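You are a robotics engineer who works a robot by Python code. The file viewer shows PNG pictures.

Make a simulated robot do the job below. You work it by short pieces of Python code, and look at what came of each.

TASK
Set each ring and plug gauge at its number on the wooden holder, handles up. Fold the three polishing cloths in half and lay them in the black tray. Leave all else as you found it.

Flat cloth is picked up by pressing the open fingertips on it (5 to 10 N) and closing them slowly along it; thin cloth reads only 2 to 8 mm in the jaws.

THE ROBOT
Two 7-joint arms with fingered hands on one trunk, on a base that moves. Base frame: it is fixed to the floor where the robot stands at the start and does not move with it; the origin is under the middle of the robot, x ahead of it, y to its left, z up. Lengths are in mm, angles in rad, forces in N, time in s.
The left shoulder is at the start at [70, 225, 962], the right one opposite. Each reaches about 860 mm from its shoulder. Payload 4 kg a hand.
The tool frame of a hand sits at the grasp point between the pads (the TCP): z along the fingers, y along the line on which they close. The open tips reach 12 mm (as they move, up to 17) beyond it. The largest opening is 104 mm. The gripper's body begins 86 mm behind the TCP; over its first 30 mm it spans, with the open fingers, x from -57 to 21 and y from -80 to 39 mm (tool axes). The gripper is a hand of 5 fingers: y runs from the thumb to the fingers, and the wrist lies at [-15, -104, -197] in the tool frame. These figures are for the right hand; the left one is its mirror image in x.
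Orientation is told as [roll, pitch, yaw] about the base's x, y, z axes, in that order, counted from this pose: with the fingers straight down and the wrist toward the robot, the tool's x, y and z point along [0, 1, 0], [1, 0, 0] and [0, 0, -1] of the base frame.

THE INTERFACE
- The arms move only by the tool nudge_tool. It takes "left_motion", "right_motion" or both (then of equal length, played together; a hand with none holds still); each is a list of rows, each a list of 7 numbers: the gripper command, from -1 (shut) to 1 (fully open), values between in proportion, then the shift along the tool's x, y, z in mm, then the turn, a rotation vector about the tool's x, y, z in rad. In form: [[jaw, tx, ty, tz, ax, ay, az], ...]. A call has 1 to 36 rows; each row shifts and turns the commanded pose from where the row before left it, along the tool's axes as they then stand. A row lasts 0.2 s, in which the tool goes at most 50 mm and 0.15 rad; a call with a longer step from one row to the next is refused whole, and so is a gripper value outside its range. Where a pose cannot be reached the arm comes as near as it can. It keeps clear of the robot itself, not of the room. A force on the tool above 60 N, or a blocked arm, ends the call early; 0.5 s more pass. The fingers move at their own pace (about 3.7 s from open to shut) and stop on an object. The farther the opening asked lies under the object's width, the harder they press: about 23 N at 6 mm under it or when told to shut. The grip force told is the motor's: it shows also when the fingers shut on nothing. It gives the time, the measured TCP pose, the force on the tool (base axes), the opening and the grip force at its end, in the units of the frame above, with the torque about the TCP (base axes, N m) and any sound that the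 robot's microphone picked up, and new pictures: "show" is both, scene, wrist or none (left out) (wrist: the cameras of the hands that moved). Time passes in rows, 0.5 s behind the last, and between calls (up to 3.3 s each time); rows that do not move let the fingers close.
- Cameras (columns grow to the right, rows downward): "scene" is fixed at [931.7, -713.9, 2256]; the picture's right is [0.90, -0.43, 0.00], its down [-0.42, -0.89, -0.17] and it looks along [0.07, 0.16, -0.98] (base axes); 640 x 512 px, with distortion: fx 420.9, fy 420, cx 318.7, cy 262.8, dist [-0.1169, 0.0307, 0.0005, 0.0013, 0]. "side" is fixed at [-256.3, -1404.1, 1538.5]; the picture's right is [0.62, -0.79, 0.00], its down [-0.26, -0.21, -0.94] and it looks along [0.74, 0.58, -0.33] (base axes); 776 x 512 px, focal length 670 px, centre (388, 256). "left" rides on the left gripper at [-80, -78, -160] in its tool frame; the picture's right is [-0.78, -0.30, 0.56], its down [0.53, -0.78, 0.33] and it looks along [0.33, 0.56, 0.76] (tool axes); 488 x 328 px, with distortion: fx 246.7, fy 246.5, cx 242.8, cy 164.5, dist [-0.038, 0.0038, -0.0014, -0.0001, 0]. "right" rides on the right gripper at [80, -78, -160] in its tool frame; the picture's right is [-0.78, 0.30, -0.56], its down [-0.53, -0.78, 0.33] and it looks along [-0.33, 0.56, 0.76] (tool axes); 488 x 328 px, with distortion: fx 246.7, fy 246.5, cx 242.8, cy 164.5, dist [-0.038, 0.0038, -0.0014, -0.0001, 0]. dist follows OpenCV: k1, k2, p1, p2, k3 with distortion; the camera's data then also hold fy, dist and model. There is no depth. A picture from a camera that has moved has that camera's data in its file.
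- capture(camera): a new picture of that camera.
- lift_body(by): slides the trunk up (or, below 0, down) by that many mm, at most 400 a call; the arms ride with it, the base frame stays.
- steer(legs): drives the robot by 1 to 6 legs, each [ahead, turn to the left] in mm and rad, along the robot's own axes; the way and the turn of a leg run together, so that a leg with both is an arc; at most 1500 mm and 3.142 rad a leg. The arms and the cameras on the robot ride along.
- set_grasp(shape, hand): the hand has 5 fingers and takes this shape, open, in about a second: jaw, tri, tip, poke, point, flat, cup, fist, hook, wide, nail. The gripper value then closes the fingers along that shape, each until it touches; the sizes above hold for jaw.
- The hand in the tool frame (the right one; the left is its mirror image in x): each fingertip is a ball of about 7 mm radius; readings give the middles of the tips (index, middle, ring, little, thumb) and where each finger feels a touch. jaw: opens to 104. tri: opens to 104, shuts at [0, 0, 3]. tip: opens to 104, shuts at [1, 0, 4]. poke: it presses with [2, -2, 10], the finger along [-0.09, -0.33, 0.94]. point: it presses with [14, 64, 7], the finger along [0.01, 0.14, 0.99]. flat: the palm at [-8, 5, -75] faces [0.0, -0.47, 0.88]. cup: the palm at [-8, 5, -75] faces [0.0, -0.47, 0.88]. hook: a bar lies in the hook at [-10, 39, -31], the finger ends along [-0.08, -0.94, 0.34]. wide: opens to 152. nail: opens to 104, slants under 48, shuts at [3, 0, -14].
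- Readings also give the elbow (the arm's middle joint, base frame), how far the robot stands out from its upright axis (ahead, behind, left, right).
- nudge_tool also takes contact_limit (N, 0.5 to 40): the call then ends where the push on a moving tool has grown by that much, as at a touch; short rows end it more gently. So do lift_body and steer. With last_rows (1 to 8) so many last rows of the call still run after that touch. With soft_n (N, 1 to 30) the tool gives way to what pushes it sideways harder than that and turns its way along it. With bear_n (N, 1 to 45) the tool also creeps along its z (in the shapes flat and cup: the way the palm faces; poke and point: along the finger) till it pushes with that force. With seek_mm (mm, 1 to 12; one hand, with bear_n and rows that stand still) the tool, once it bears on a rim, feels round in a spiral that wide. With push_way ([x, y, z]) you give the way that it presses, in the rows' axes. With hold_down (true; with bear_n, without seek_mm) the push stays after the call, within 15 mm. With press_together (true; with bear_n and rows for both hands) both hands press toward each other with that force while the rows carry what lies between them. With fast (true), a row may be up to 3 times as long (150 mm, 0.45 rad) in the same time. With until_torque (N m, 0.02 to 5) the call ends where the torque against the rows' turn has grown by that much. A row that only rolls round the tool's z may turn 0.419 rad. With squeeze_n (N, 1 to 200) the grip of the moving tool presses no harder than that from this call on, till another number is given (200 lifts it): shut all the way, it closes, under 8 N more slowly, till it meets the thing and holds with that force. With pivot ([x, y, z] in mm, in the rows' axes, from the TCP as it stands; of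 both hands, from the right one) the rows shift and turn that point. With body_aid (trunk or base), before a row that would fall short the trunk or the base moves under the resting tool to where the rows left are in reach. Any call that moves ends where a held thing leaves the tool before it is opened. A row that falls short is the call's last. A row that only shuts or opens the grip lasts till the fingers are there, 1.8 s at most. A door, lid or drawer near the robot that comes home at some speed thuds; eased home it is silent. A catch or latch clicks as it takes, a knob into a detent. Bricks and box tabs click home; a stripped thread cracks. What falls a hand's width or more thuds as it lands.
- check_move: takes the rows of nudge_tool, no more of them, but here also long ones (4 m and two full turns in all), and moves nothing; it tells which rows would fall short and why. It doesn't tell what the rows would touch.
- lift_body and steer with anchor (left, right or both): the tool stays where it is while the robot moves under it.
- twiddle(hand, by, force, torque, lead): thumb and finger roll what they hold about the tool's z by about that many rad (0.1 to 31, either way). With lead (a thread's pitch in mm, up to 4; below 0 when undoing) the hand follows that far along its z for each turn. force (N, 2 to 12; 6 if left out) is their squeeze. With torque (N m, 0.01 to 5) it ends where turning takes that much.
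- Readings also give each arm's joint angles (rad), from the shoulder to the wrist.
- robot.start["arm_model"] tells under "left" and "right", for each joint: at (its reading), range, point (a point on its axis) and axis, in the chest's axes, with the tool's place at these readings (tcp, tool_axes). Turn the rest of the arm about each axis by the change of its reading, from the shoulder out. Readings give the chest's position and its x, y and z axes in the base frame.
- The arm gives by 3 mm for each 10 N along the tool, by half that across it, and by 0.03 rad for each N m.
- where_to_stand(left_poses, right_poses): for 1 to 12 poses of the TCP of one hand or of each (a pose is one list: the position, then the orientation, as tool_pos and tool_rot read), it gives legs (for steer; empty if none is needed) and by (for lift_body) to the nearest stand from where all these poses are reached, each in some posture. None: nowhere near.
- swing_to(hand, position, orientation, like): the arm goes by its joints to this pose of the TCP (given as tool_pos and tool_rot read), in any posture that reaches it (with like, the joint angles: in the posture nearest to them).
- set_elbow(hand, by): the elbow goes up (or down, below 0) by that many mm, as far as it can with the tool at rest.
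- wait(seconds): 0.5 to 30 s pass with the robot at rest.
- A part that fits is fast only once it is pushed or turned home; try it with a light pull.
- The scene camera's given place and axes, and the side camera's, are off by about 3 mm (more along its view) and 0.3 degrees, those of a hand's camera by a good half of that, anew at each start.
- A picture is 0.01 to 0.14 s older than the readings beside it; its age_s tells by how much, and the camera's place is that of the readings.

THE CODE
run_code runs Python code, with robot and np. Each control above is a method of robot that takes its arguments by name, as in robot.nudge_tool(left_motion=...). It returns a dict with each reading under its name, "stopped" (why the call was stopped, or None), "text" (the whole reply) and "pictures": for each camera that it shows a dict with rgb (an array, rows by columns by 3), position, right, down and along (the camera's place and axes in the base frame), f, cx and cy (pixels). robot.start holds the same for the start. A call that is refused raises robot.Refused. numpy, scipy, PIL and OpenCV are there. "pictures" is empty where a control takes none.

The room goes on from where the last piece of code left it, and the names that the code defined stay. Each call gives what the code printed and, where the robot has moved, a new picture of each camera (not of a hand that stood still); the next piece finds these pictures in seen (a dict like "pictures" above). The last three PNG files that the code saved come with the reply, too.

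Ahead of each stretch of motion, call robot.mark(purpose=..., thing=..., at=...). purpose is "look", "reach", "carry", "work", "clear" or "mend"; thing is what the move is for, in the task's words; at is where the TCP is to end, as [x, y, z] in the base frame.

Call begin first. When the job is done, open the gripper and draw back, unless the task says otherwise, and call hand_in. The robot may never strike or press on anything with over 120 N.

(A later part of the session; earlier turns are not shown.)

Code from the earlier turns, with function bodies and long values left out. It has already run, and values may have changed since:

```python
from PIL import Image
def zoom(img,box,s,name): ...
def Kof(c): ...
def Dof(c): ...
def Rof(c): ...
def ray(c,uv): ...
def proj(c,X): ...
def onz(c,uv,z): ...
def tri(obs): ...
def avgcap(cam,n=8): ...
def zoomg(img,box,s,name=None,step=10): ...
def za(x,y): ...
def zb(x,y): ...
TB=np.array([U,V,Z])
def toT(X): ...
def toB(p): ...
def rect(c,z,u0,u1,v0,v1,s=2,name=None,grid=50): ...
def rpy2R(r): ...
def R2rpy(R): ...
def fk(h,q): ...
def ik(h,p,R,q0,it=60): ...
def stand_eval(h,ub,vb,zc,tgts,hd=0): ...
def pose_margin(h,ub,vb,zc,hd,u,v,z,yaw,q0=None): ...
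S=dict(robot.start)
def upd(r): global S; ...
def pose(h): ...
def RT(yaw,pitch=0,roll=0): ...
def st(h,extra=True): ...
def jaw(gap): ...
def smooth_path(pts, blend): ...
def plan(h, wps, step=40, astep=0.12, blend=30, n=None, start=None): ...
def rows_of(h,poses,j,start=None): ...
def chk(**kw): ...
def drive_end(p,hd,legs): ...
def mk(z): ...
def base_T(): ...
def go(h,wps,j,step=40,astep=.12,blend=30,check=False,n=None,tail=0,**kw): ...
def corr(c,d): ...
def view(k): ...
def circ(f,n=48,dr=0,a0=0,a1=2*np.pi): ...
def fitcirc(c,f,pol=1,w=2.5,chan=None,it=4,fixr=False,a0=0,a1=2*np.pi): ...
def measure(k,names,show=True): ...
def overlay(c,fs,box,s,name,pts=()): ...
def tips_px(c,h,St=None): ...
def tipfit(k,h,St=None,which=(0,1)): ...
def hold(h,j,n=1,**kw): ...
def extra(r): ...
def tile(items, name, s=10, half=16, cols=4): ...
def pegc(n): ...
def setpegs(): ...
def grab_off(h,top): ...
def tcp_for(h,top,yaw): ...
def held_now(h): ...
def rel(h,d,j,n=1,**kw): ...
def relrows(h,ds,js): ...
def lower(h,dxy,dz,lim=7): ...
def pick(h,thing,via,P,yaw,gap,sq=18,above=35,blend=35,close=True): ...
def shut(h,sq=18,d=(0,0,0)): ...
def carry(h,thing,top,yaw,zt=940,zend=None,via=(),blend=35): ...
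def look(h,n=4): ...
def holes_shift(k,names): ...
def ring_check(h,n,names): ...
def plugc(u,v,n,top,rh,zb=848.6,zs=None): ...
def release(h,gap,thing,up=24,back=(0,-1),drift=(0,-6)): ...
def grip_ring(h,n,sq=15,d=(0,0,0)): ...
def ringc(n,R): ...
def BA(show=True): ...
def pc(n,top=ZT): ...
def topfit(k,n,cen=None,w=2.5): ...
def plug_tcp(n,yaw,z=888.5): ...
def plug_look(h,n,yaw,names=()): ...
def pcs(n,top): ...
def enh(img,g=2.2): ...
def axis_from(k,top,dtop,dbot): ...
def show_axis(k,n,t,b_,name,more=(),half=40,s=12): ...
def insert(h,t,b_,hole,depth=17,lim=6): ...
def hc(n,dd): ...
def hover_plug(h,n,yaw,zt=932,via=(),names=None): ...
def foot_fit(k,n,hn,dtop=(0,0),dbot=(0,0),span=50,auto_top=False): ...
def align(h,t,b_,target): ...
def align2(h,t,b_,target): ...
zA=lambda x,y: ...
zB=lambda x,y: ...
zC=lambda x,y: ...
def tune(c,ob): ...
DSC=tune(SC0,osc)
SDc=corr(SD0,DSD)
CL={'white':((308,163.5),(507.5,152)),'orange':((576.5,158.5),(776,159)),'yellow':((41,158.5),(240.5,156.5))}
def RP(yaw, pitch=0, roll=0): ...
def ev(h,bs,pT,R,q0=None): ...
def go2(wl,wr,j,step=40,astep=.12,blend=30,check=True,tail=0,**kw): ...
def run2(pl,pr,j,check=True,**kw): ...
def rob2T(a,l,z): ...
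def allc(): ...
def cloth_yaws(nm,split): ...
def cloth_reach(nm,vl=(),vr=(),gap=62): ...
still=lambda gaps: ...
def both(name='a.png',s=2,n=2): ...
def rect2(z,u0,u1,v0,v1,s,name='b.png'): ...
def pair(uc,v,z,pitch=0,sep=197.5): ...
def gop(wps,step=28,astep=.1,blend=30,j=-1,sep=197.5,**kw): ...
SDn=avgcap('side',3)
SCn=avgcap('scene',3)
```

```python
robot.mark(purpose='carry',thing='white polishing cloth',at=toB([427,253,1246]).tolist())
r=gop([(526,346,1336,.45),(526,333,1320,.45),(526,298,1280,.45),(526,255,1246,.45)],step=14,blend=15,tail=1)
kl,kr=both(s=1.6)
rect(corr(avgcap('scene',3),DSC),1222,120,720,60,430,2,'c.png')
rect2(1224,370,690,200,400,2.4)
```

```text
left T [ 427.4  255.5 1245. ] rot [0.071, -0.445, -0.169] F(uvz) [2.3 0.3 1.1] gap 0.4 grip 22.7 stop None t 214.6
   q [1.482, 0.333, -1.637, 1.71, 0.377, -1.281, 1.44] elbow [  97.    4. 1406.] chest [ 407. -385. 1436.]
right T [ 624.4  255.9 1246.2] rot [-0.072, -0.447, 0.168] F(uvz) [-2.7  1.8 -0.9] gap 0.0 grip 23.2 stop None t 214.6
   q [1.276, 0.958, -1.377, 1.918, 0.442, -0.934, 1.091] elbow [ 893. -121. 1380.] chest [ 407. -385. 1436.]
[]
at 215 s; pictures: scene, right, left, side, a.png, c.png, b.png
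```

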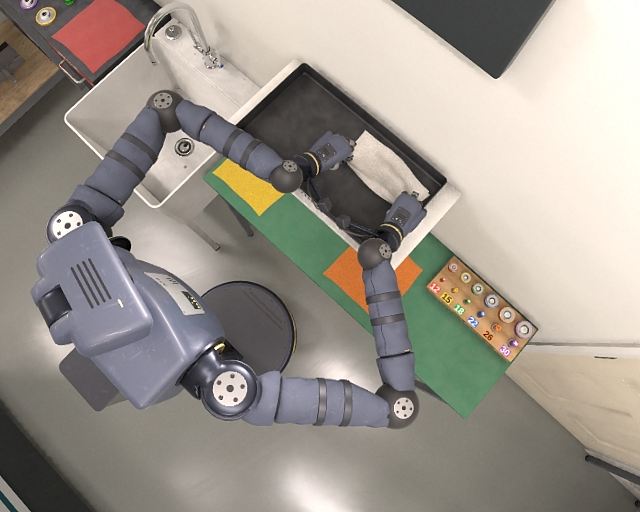

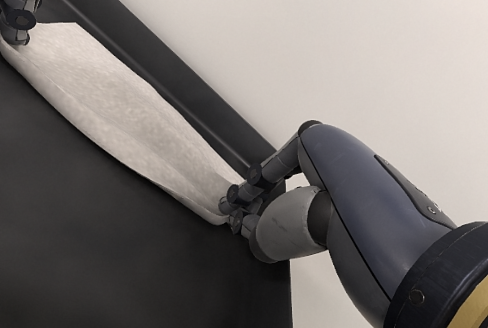

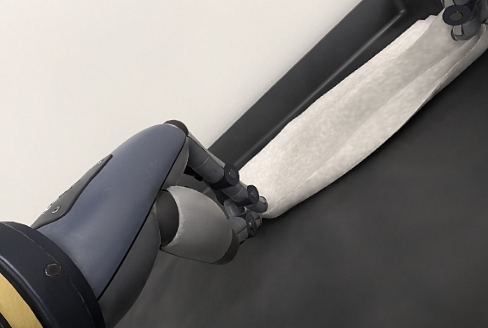

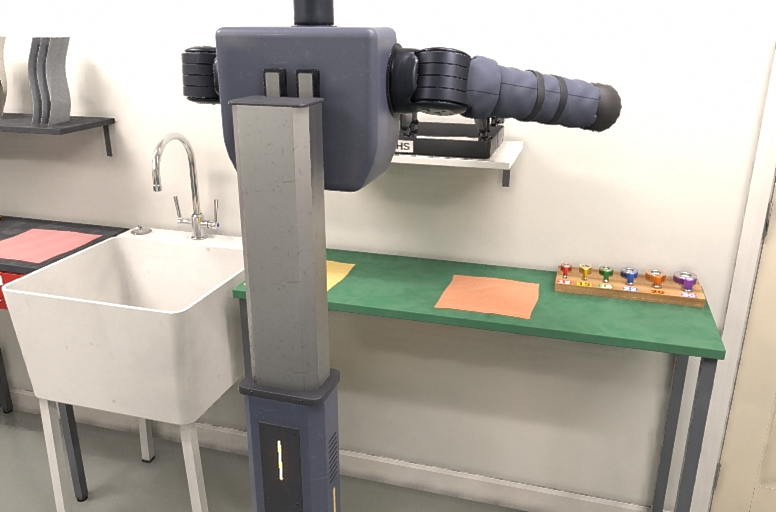

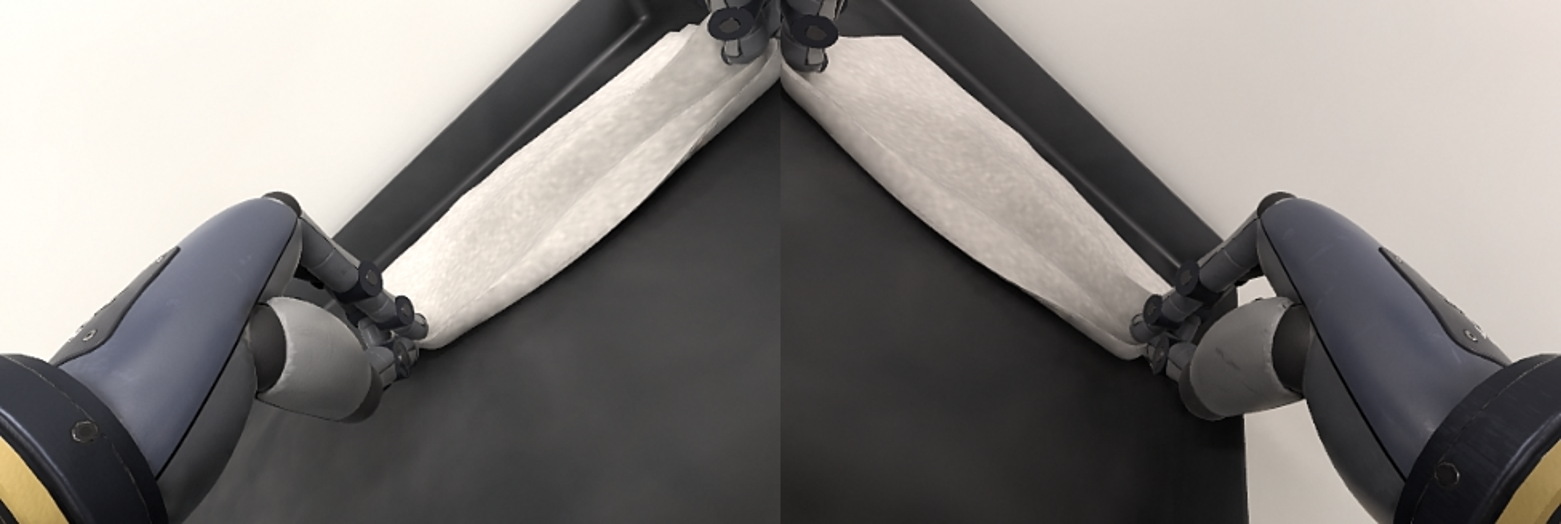

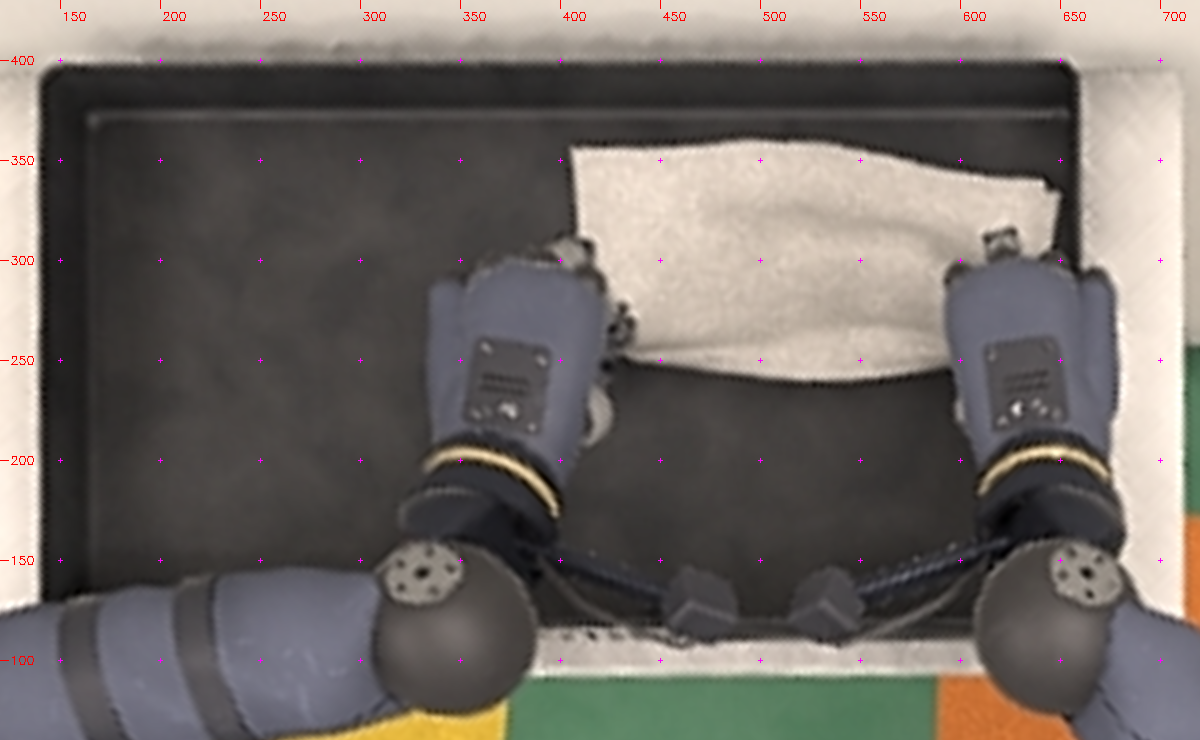

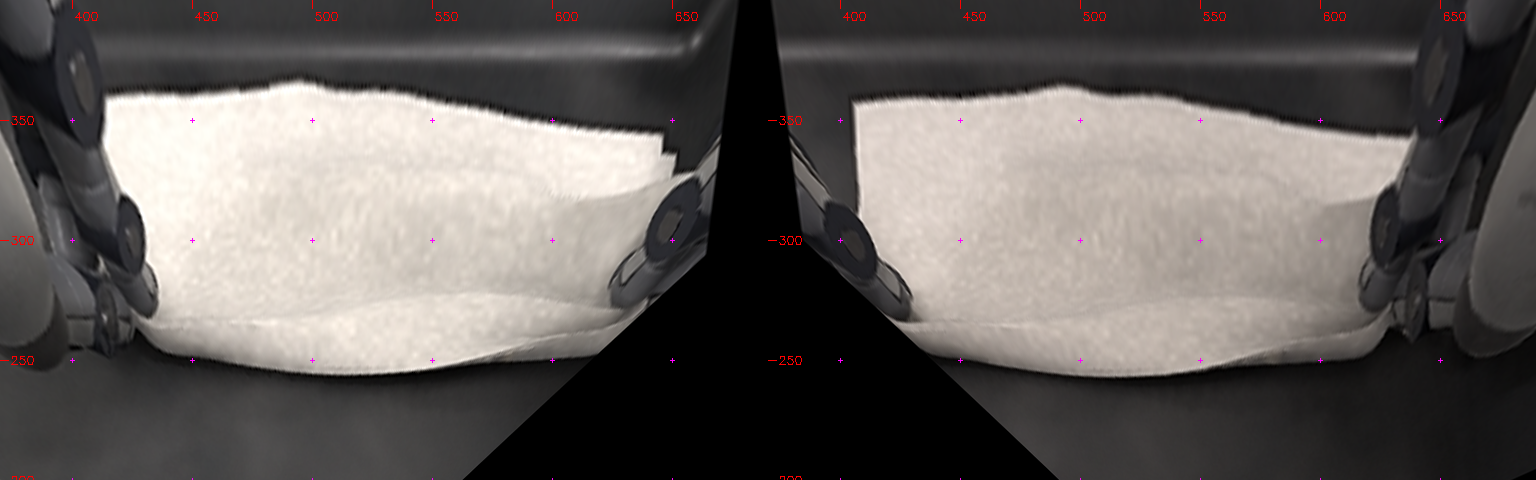

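```python
r=gop([(526,248,1242,.5)],step=5,tail=0)
robot.mark(purpose='clear',thing='white polishing cloth',at=toB([427,175,1315]).tolist())
r=upd(robot.nudge_tool(left_motion=still([28]),right_motion=still([28]))); st('left'); st('right'); extra(r)
r=gop([(526,222,1246,.5),(526,200,1285,.42),(526,170,1315,.3)],step=14,blend=12,j=jaw(28),contact_limit=None) if False else gop([(526,222,1246,.5),(526,200,1285,.42),(526,170,1315,.3)],step=14,blend=12,j=jaw(28))
kl,kr=both(s=1.6)
rect(corr(avgcap('scene',3),DSC),1222,120,720,60,430,2,'c.png')
rect2(1224,370,690,170,400,2.4)
```

```text
left T [ 427.3  248.3 1241.6] rot [0.079, -0.496, -0.167] F(uvz) [0.9 0.7 0.8] gap 0.3 grip 23.1 stop None t 215.7
   q [1.464, 0.337, -1.67, 1.751, 0.29, -1.311, 1.503] elbow [  95.    3. 1404.] chest [ 407. -385. 1440.]
right T [ 624.3  247.8 1242.7] rot [-0.079, -0.49, 0.163] F(uvz) [-3.9  1.5  0.2] gap 0.0 grip 23.2 stop None t 215.7
   q [1.223, 0.977, -1.37, 1.963, 0.328, -0.937, 1.162] elbow [ 896. -129. 1375.] chest [ 407. -385. 1440.]
[]
left T [ 426.7  249.8 1244.8] rot [0.079, -0.499, -0.164] F(uvz) [1.  3.1 4.8] gap 27.8 grip 0.0 stop None t 217.2
   q [1.468, 0.337, -1.667, 1.749, 0.29, -1.311, 1.501] elbow [  95.    3. 1405.] chest [ 407. -385. 1440.]
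right T [ 625.3  248.9 1244.8] rot [-0.08, -0.492, 0.163] F(uvz) [-2.1  3.4  4.2] gap 26.9 grip 0.0 stop None t 217.2
   q [1.227, 0.977, -1.37, 1.962, 0.33, -0.937, 1.159] elbow [ 896. -129. 1376.] chest [ 407. -385. 1440.]
['left_mean force: [1.81, 0.03, 2.17]', 'left_touch: [-, -, -, -, [-4.2, -22.0, 12.1]]', 'right_mean force: [0.66, 3.07, 1.77]', 'right_touch: [-, -, -, -, [3.9, -21.8, 12.2]]']
left T [ 428.2  168.  1312.7] rot [0.049, -0.295, -0.159] F(uvz) [ 1.2 -0.8 -1. ] gap 26.3 grip 0.1 stop None t 219.6
   q [1.602, 0.358, -1.496, 1.95, 0.691, -1.546, 1.41] elbow [  89.    3. 1449.] chest [ 407. -385. 1438.]
right T [ 625.1  168.5 1312.6] rot [-0.049, -0.295, 0.159] F(uvz) [-1.3  1.5 -2.4] gap 28.9 grip 0.1 stop None t 219.6
   q [1.452, 1.08, -1.312, 2.173, 0.815, -1.204, 1.004] elbow [ 916. -147. 1422.] chest [ 407. -385. 1438.]
[]
at 220 s; pictures: scene, right, left, side, a.png, c.png, b.png
```

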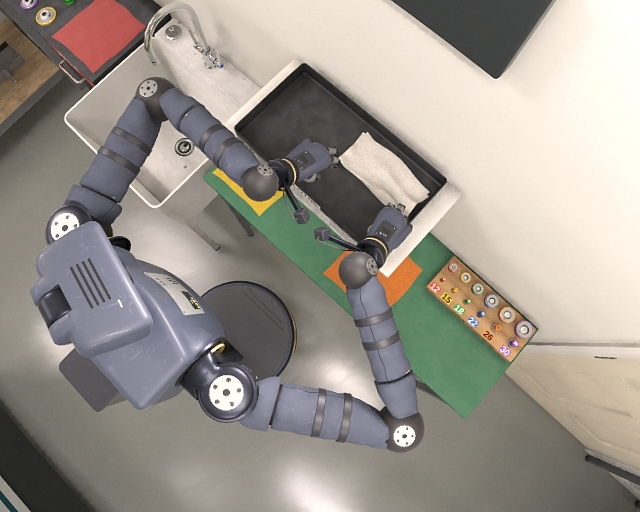

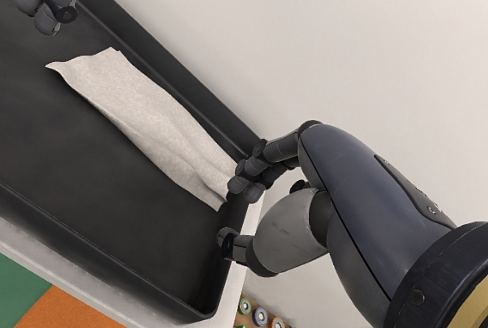

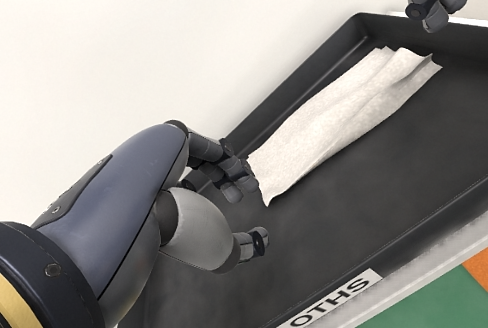

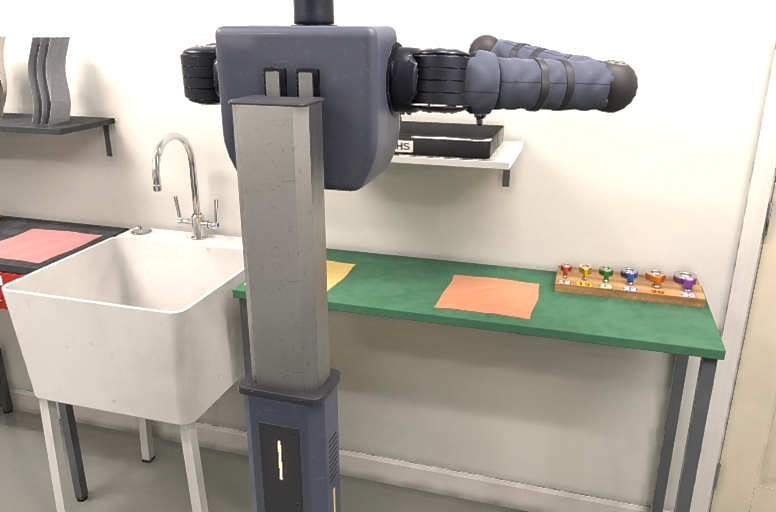

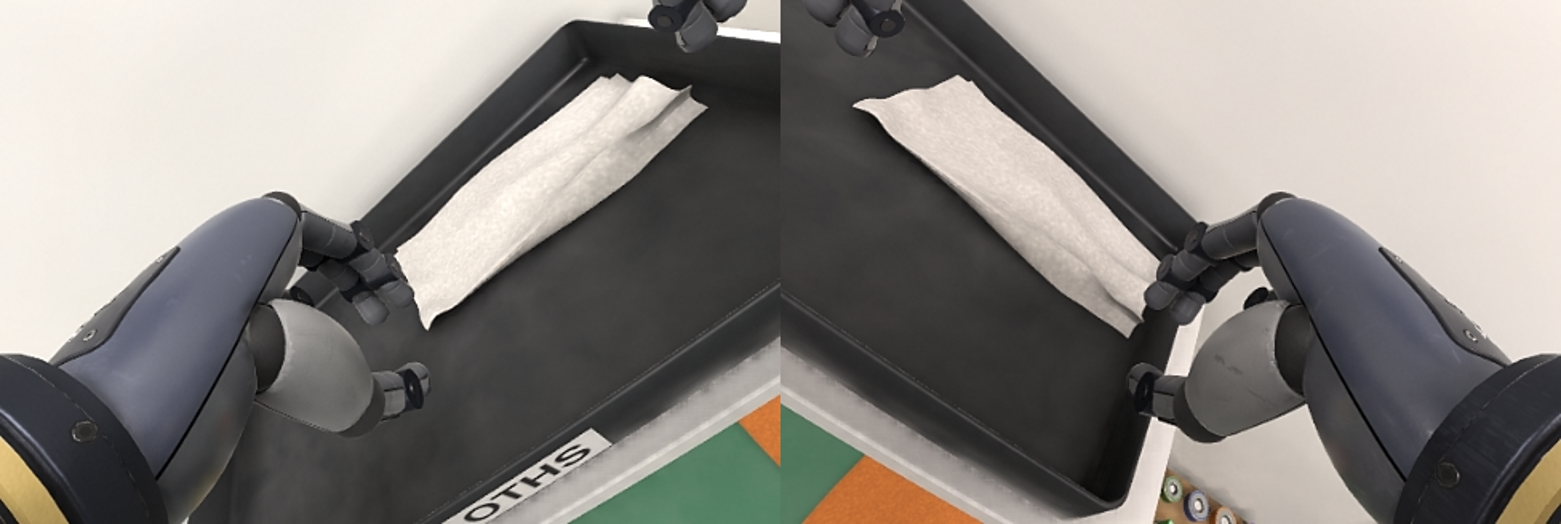

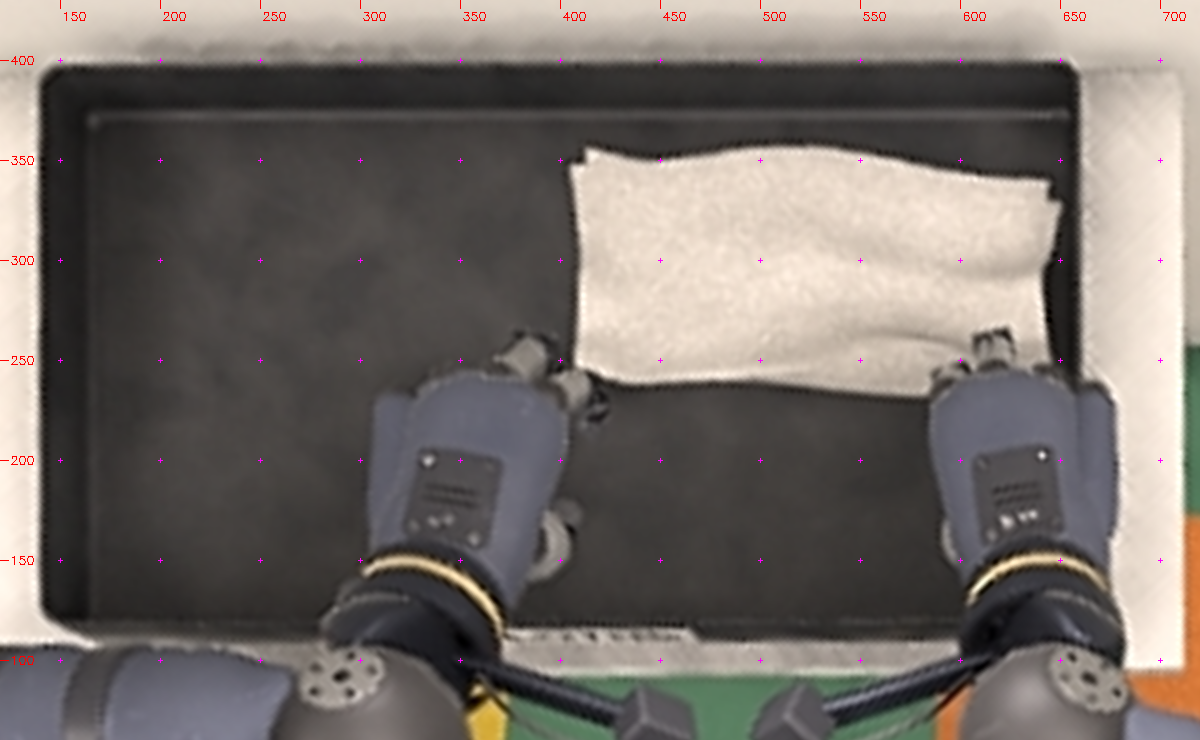

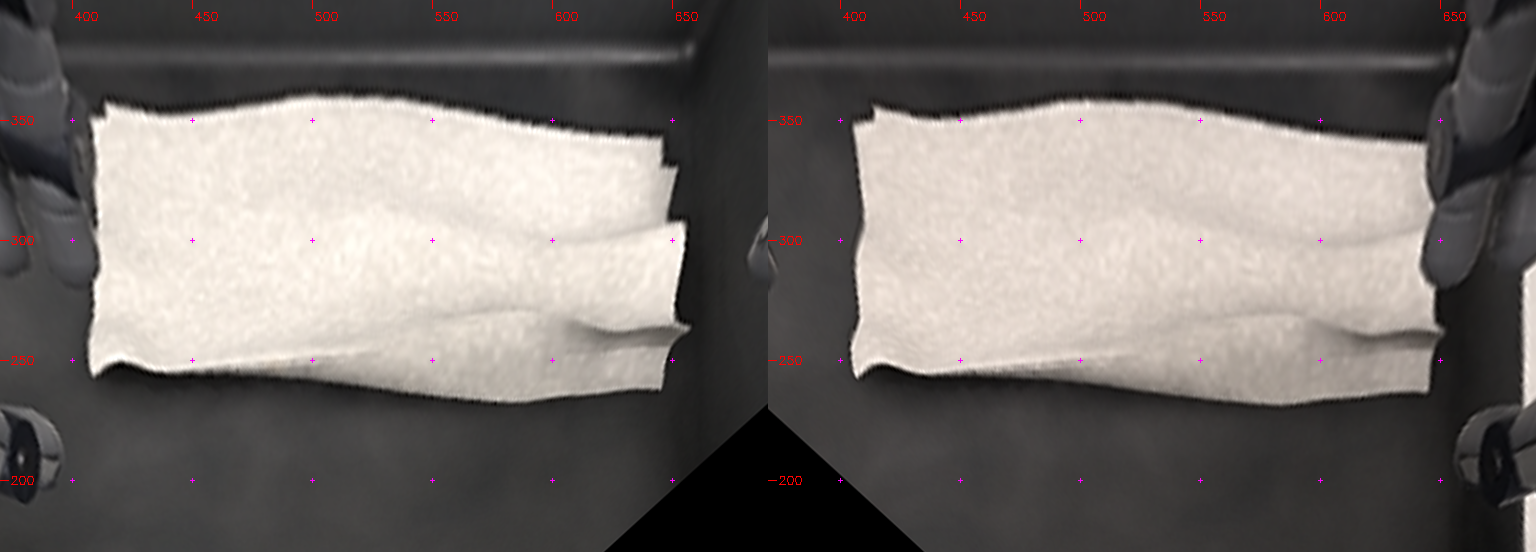

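```python
CL['yellow']=((41,155.5),(240.5,167.5))
robot.mark(purpose='reach',thing='yellow polishing cloth',at=toB([41,155.5,861]).tolist())
r=gop([(450,60,1322,.1),(141,20,1322,0)],step=42,blend=60,j=jaw(28))
print(S['left_elbow'],S['right_elbow'])
```

```text
left T [  40.9   20.6 1321.6] rot [0.0, -0.007, -0.153] F(uvz) [-0.1 -0.9 -1.2] gap 26.3 grip 0.0 stop None t 223.2
   q [1.552, 1.717, -1.253, 2.297, 1.485, -1.204, 0.478] elbow [-147. -341. 1447.] chest [ 407. -385. 1440.]
right T [ 239.    19.3 1322.5] rot [-0.002, -0.002, 0.154] F(uvz) [ 0.2  1.4 -1.4] gap 28.9 grip 0.1 stop None t 223.2
   q [1.862, -0.136, -1.539, 1.756, 1.213, -1.616, 1.731] elbow [ 571.   -6. 1533.] chest [ 407. -385. 1440.]
[]
[429.0, -20.0, 1447.0] [1003.0, -565.0, 1533.0]
at 223 s; pictures: scene, right, left, side
```

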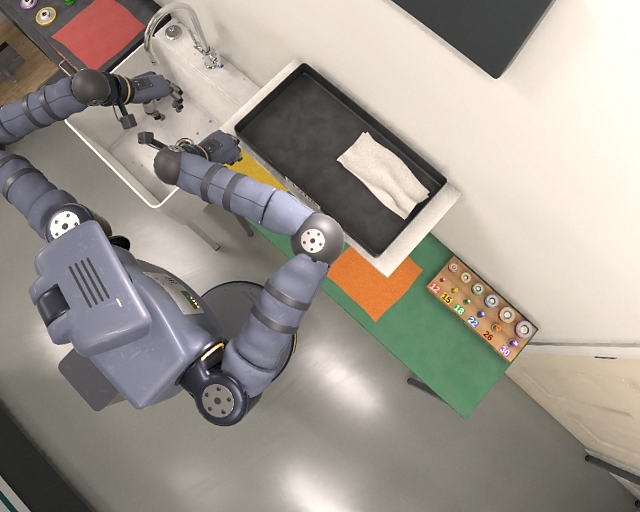

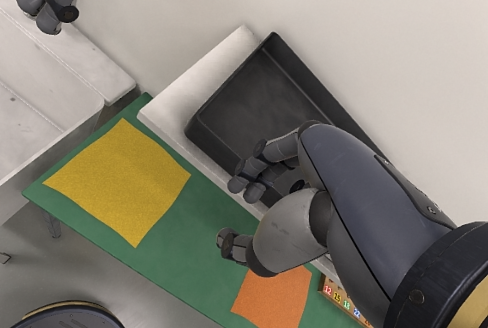

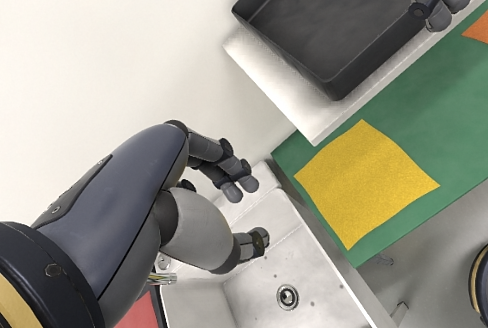

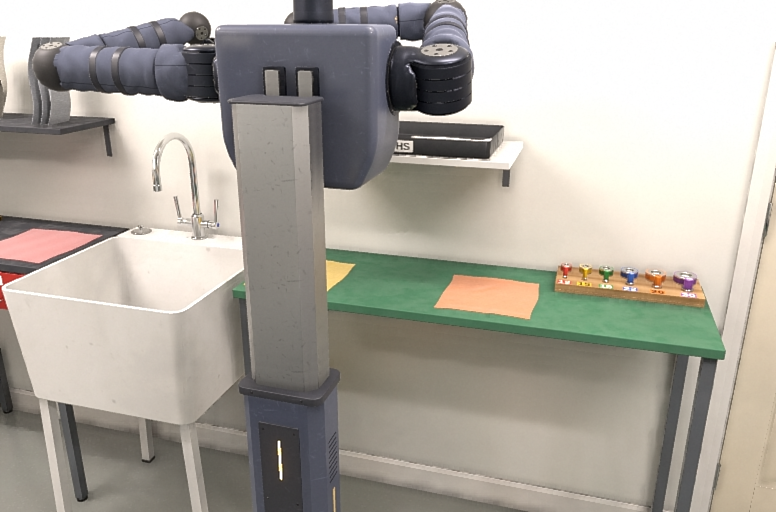

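```python
r=upd(robot.lift_body(by=-338)); st('left'); st('right'); extra(r)
kl,kr=both(s=1.6)
rect2(850,-20,300,0,320,2.4)
```

```text
left T [ 41.7  20.1 984. ] rot [-0.0, -0.005, -0.153] F(uvz) [ 1.  -0.8  1.4] gap 26.3 grip 0.0 stop None t 227.9
   q [1.571, 1.714, -1.269, 2.297, 1.484, -1.211, 0.482] elbow [-147. -339. 1108.] chest [ 407. -386. 1102.]
right T [239.   19.4 985.9] rot [-0.002, -0.002, 0.154] F(uvz) [-1.5  1.2 -1.7] gap 28.9 grip 0.0 stop None t 227.9
   q [1.864, -0.136, -1.539, 1.754, 1.216, -1.616, 1.73] elbow [ 571.   -6. 1196.] chest [ 407. -386. 1102.]
[]
at 228 s; pictures: scene, right, left, side, a.png, b.png
```

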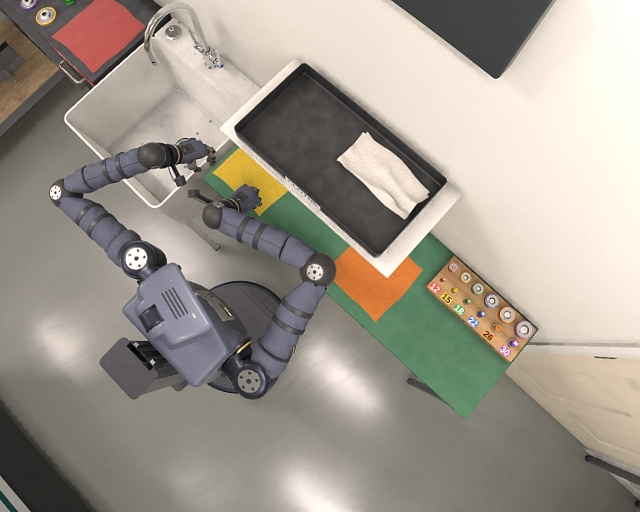

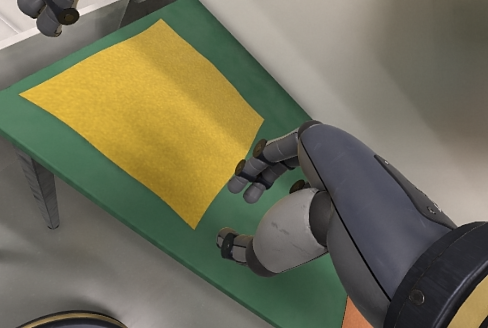

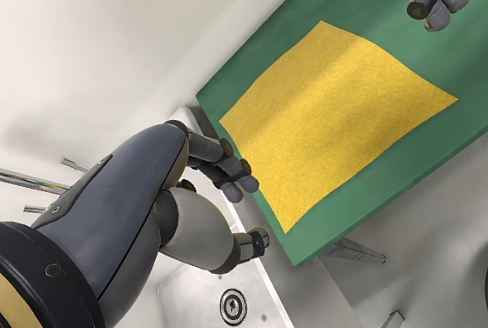

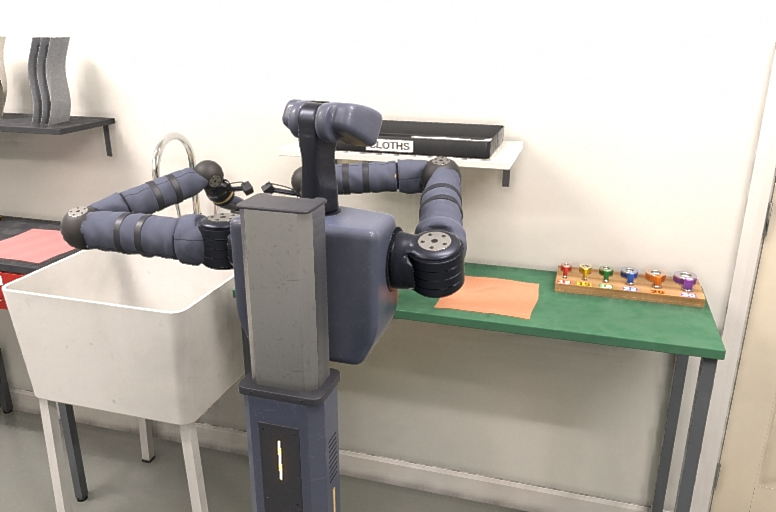

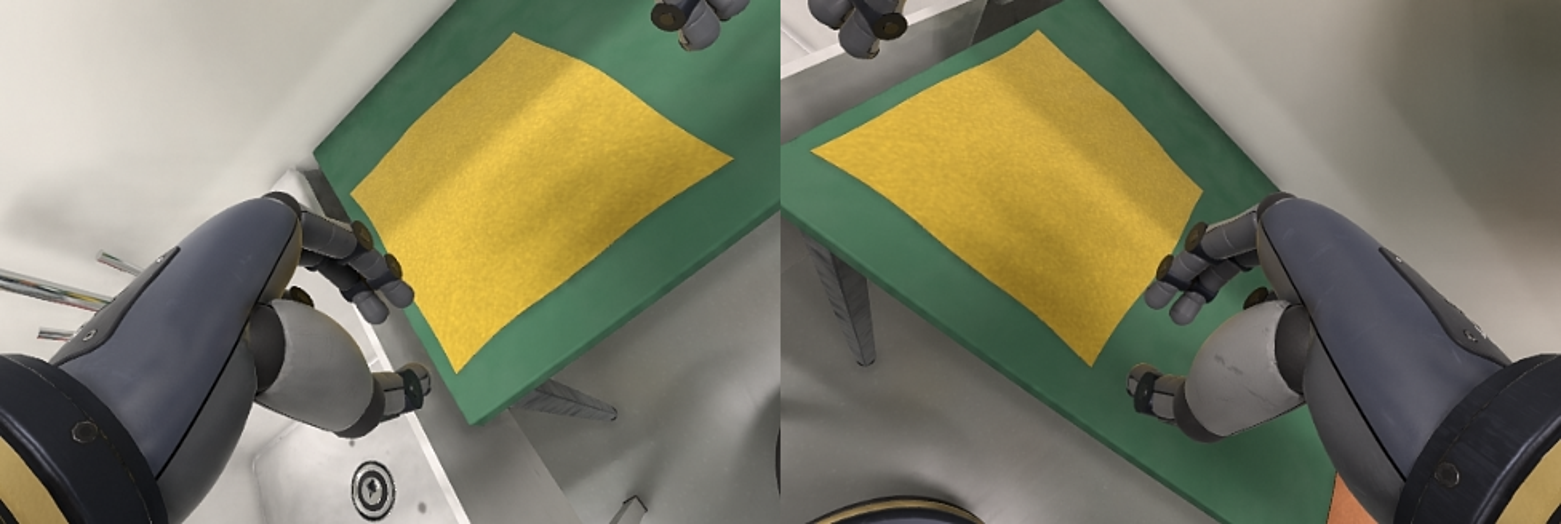

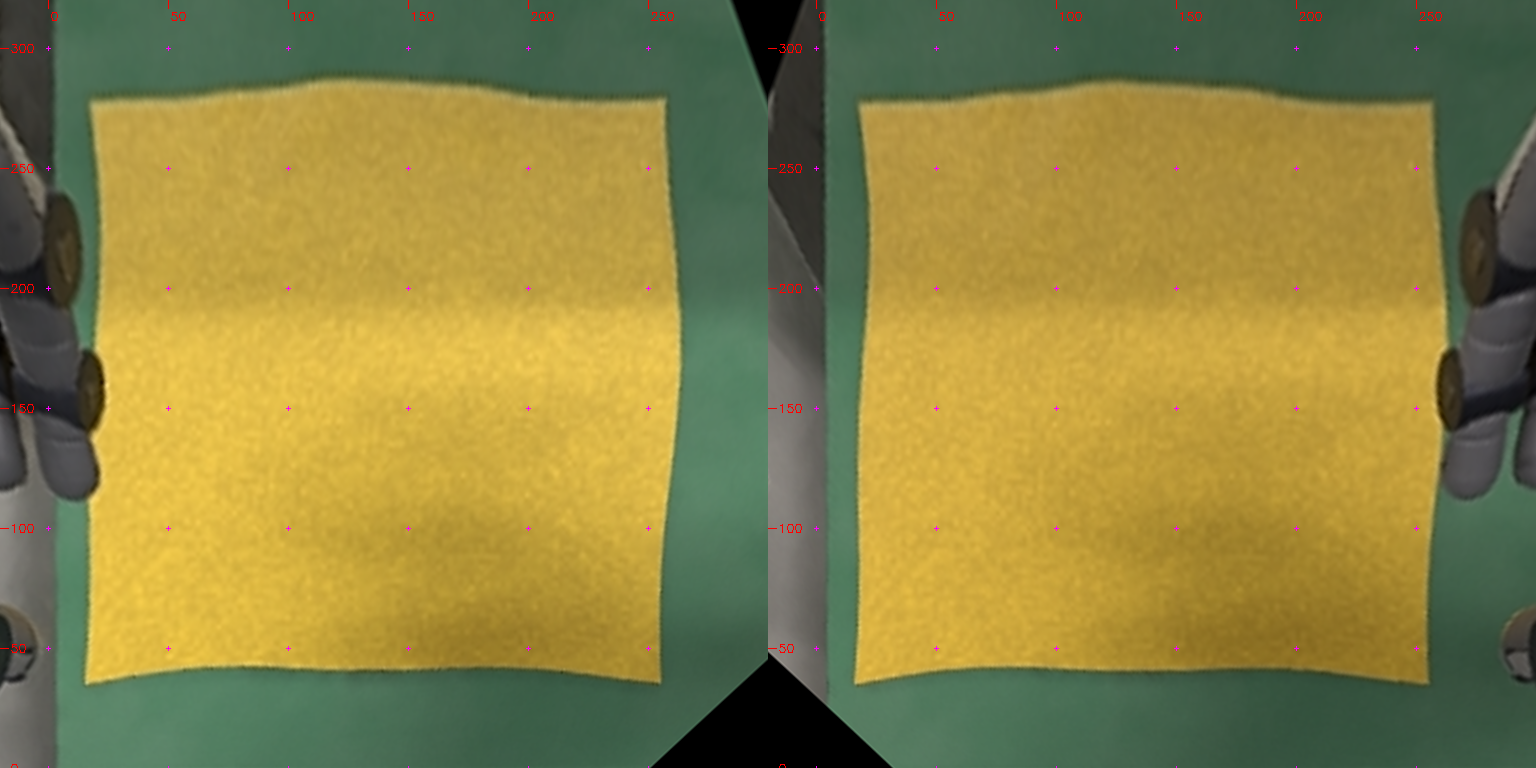

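```python
CL['yellow']=((41,158.5),(240.5,164))
yl,yr=cloth_yaws('yellow',.15)
r=cloth_reach('yellow',[((41,110,950),yl)],[((240,114,950),yr)],gap=60)
def tipsT(h):
    p,R=pose(h); return np.array([toT(p+R@np.array(t)) for t in S[h+'_fingertips']])
for h in ('left','right'): print(h,tipsT(h).round(1)[[0,1,4]].tolist(),S[h+'_wrist_torque'],S[h+'_ft_force'])
kl,kr=both(s=1.6)
rect2(850,-20,300,0,320,2.4)
```

```text
left T [ 40.2 159.1 864.4] rot [0.0, 0.003, -0.124] F(uvz) [-0.5 -0.4 -0.5] gap 60.8 grip 0.1 stop None t 230.6
   q [1.339, 1.332, -1.422, 1.88, 1.182, -0.941, 0.539] elbow [-132. -216. 1081.] chest [ 407. -385. 1101.]
right T [240.4 164.3 863.5] rot [0.005, 0.003, 0.175] F(uvz) [-0.8  1.1 -1.8] gap 58.2 grip 0.0 stop None t 230.6
   q [1.508, -0.11, -1.621, 1.347, 0.892, -1.347, 1.37] elbow [ 580.    9. 1080.] chest [ 407. -385. 1101.]
[]
left [[53.2, 195.2, 860.6], [36.0, 196.8, 860.3], [35.8, 122.1, 860.9]] [-0.08, -0.15, -0.01] [-0.5, 0.3, -0.5]
right [[225.9, 199.7, 859.9], [242.3, 202.3, 859.2], [247.2, 126.3, 860.5]] [0.12, 0.13, -0.11] [0.7, 1.1, -1.8]
at 231 s; pictures: scene, right, left, side, a.png, b.png
```

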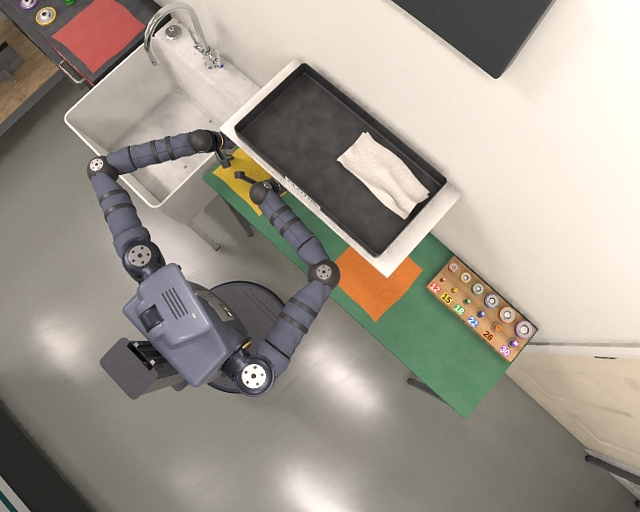

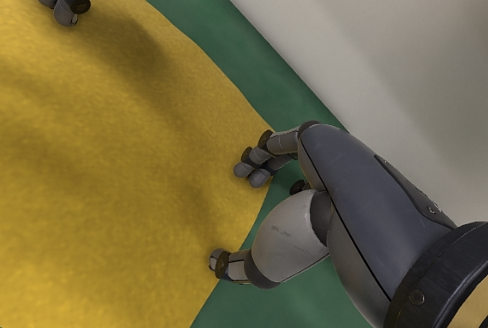

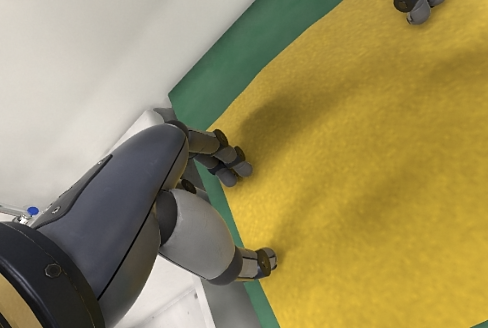

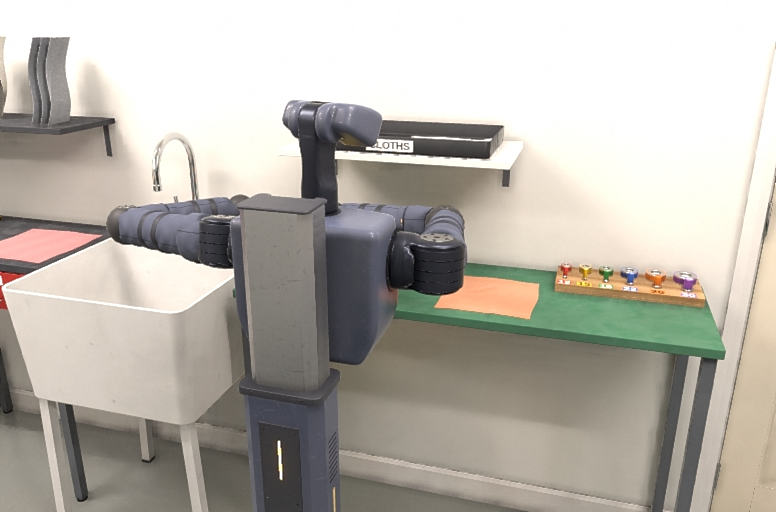

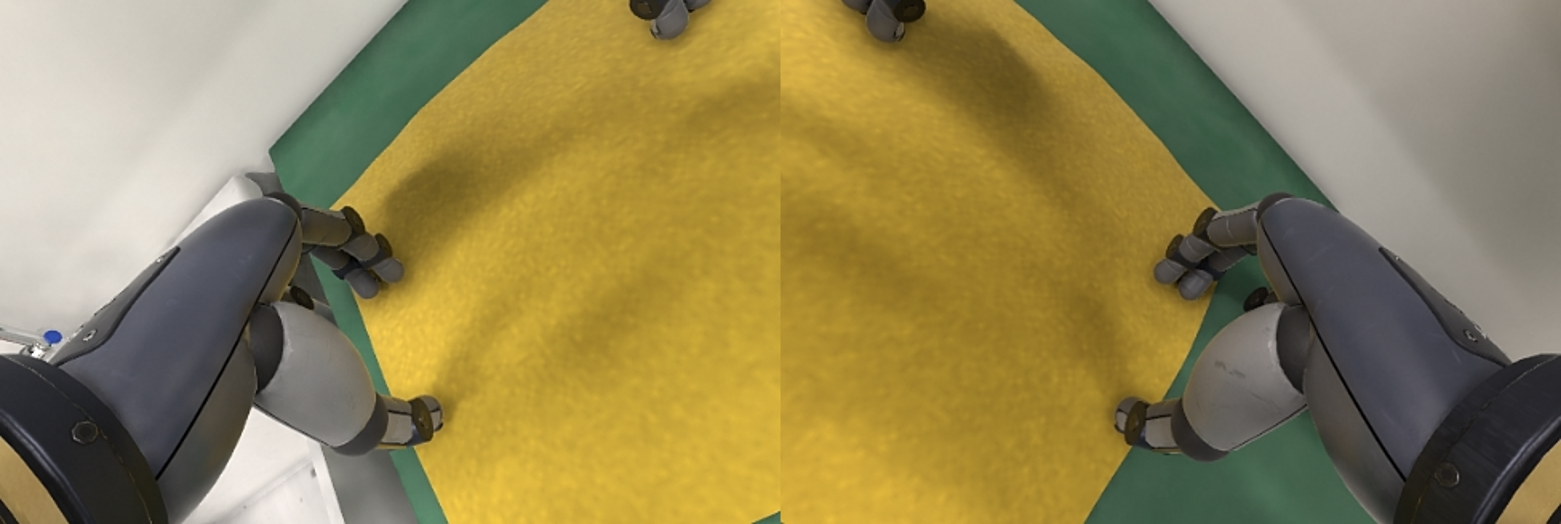

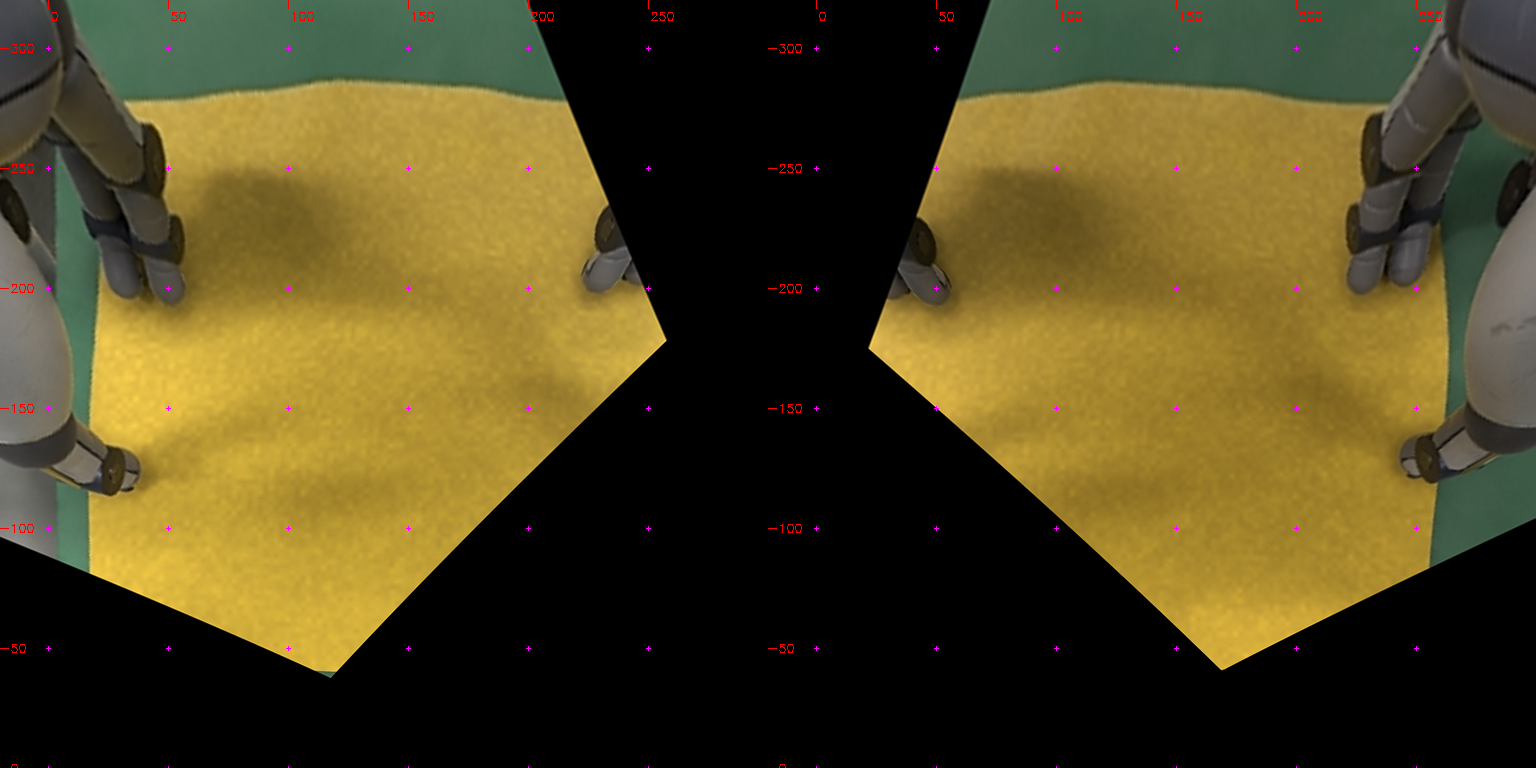

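```python
rows=still([60]*5)+[[-1,0,0,0,0,0,0]]*2
r=upd(robot.nudge_tool(left_motion=rows,right_motion=rows,bear_n=8,squeeze_n=200)); st('left'); st('right'); extra(r)
for h in ('left','right'): print(h,tipsT(h).round(1)[[0,1,4]].tolist(),S[h+'_wrist_torque'],S[h+'_ft_force'])
kl,kr=both(s=1.6)
rect2(850,-20,300,0,320,2.4)
rect(corr(avgcap('scene',3),DSC),850,-20,300,0,320,2,'c.png')
```

```text
left T [ 38.9 161.3 862.8] rot [-0.0, -0.016, -0.12] F(uvz) [ 0.1 -3.3  2.4] gap 0.0 grip 0.1 stop stopped in row 7 (left hand): the held thing left the tool; the commanded pose is now the measured one t 235.0
   q [1.325, 1.335, -1.417, 1.876, 1.164, -0.916, 0.548] elbow [-132. -217. 1080.] chest [ 407. -386. 1100.]
right T [239.9 164.9 860.9] rot [0.009, -0.004, 0.173] F(uvz) [-2.5 -1.3  0. ] gap 0.4 grip 22.8 stop stopped in row 7 (left hand): the held thing left the tool; the commanded pose is now the measured one t 235.0
   q [1.499, -0.108, -1.62, 1.347, 0.878, -1.342, 1.374] elbow [ 580.    9. 1076.] chest [ 407. -386. 1100.]
['left_mean force: [0.25, 0.97, 7.05]', 'right_mean force: [0.56, 2.1, 7.39]', 'stopped in row 7 (left hand): the held thing left the tool; the commanded pose is now the measured one']
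left [[48.7, 170.3, 859.0], [30.7, 165.1, 859.9], [40.4, 162.4, 861.7]] [0.13, -0.37, 0.04] [-3.0, -1.3, 2.4]
right [[232.5, 159.8, 858.5], [248.7, 172.4, 859.4], [240.5, 167.8, 864.3]] [-0.02, -0.18, -0.27] [-2.1, 1.9, 0.0]
at 235 s; pictures: scene, right, left, side, a.png, b.png, c.png
```

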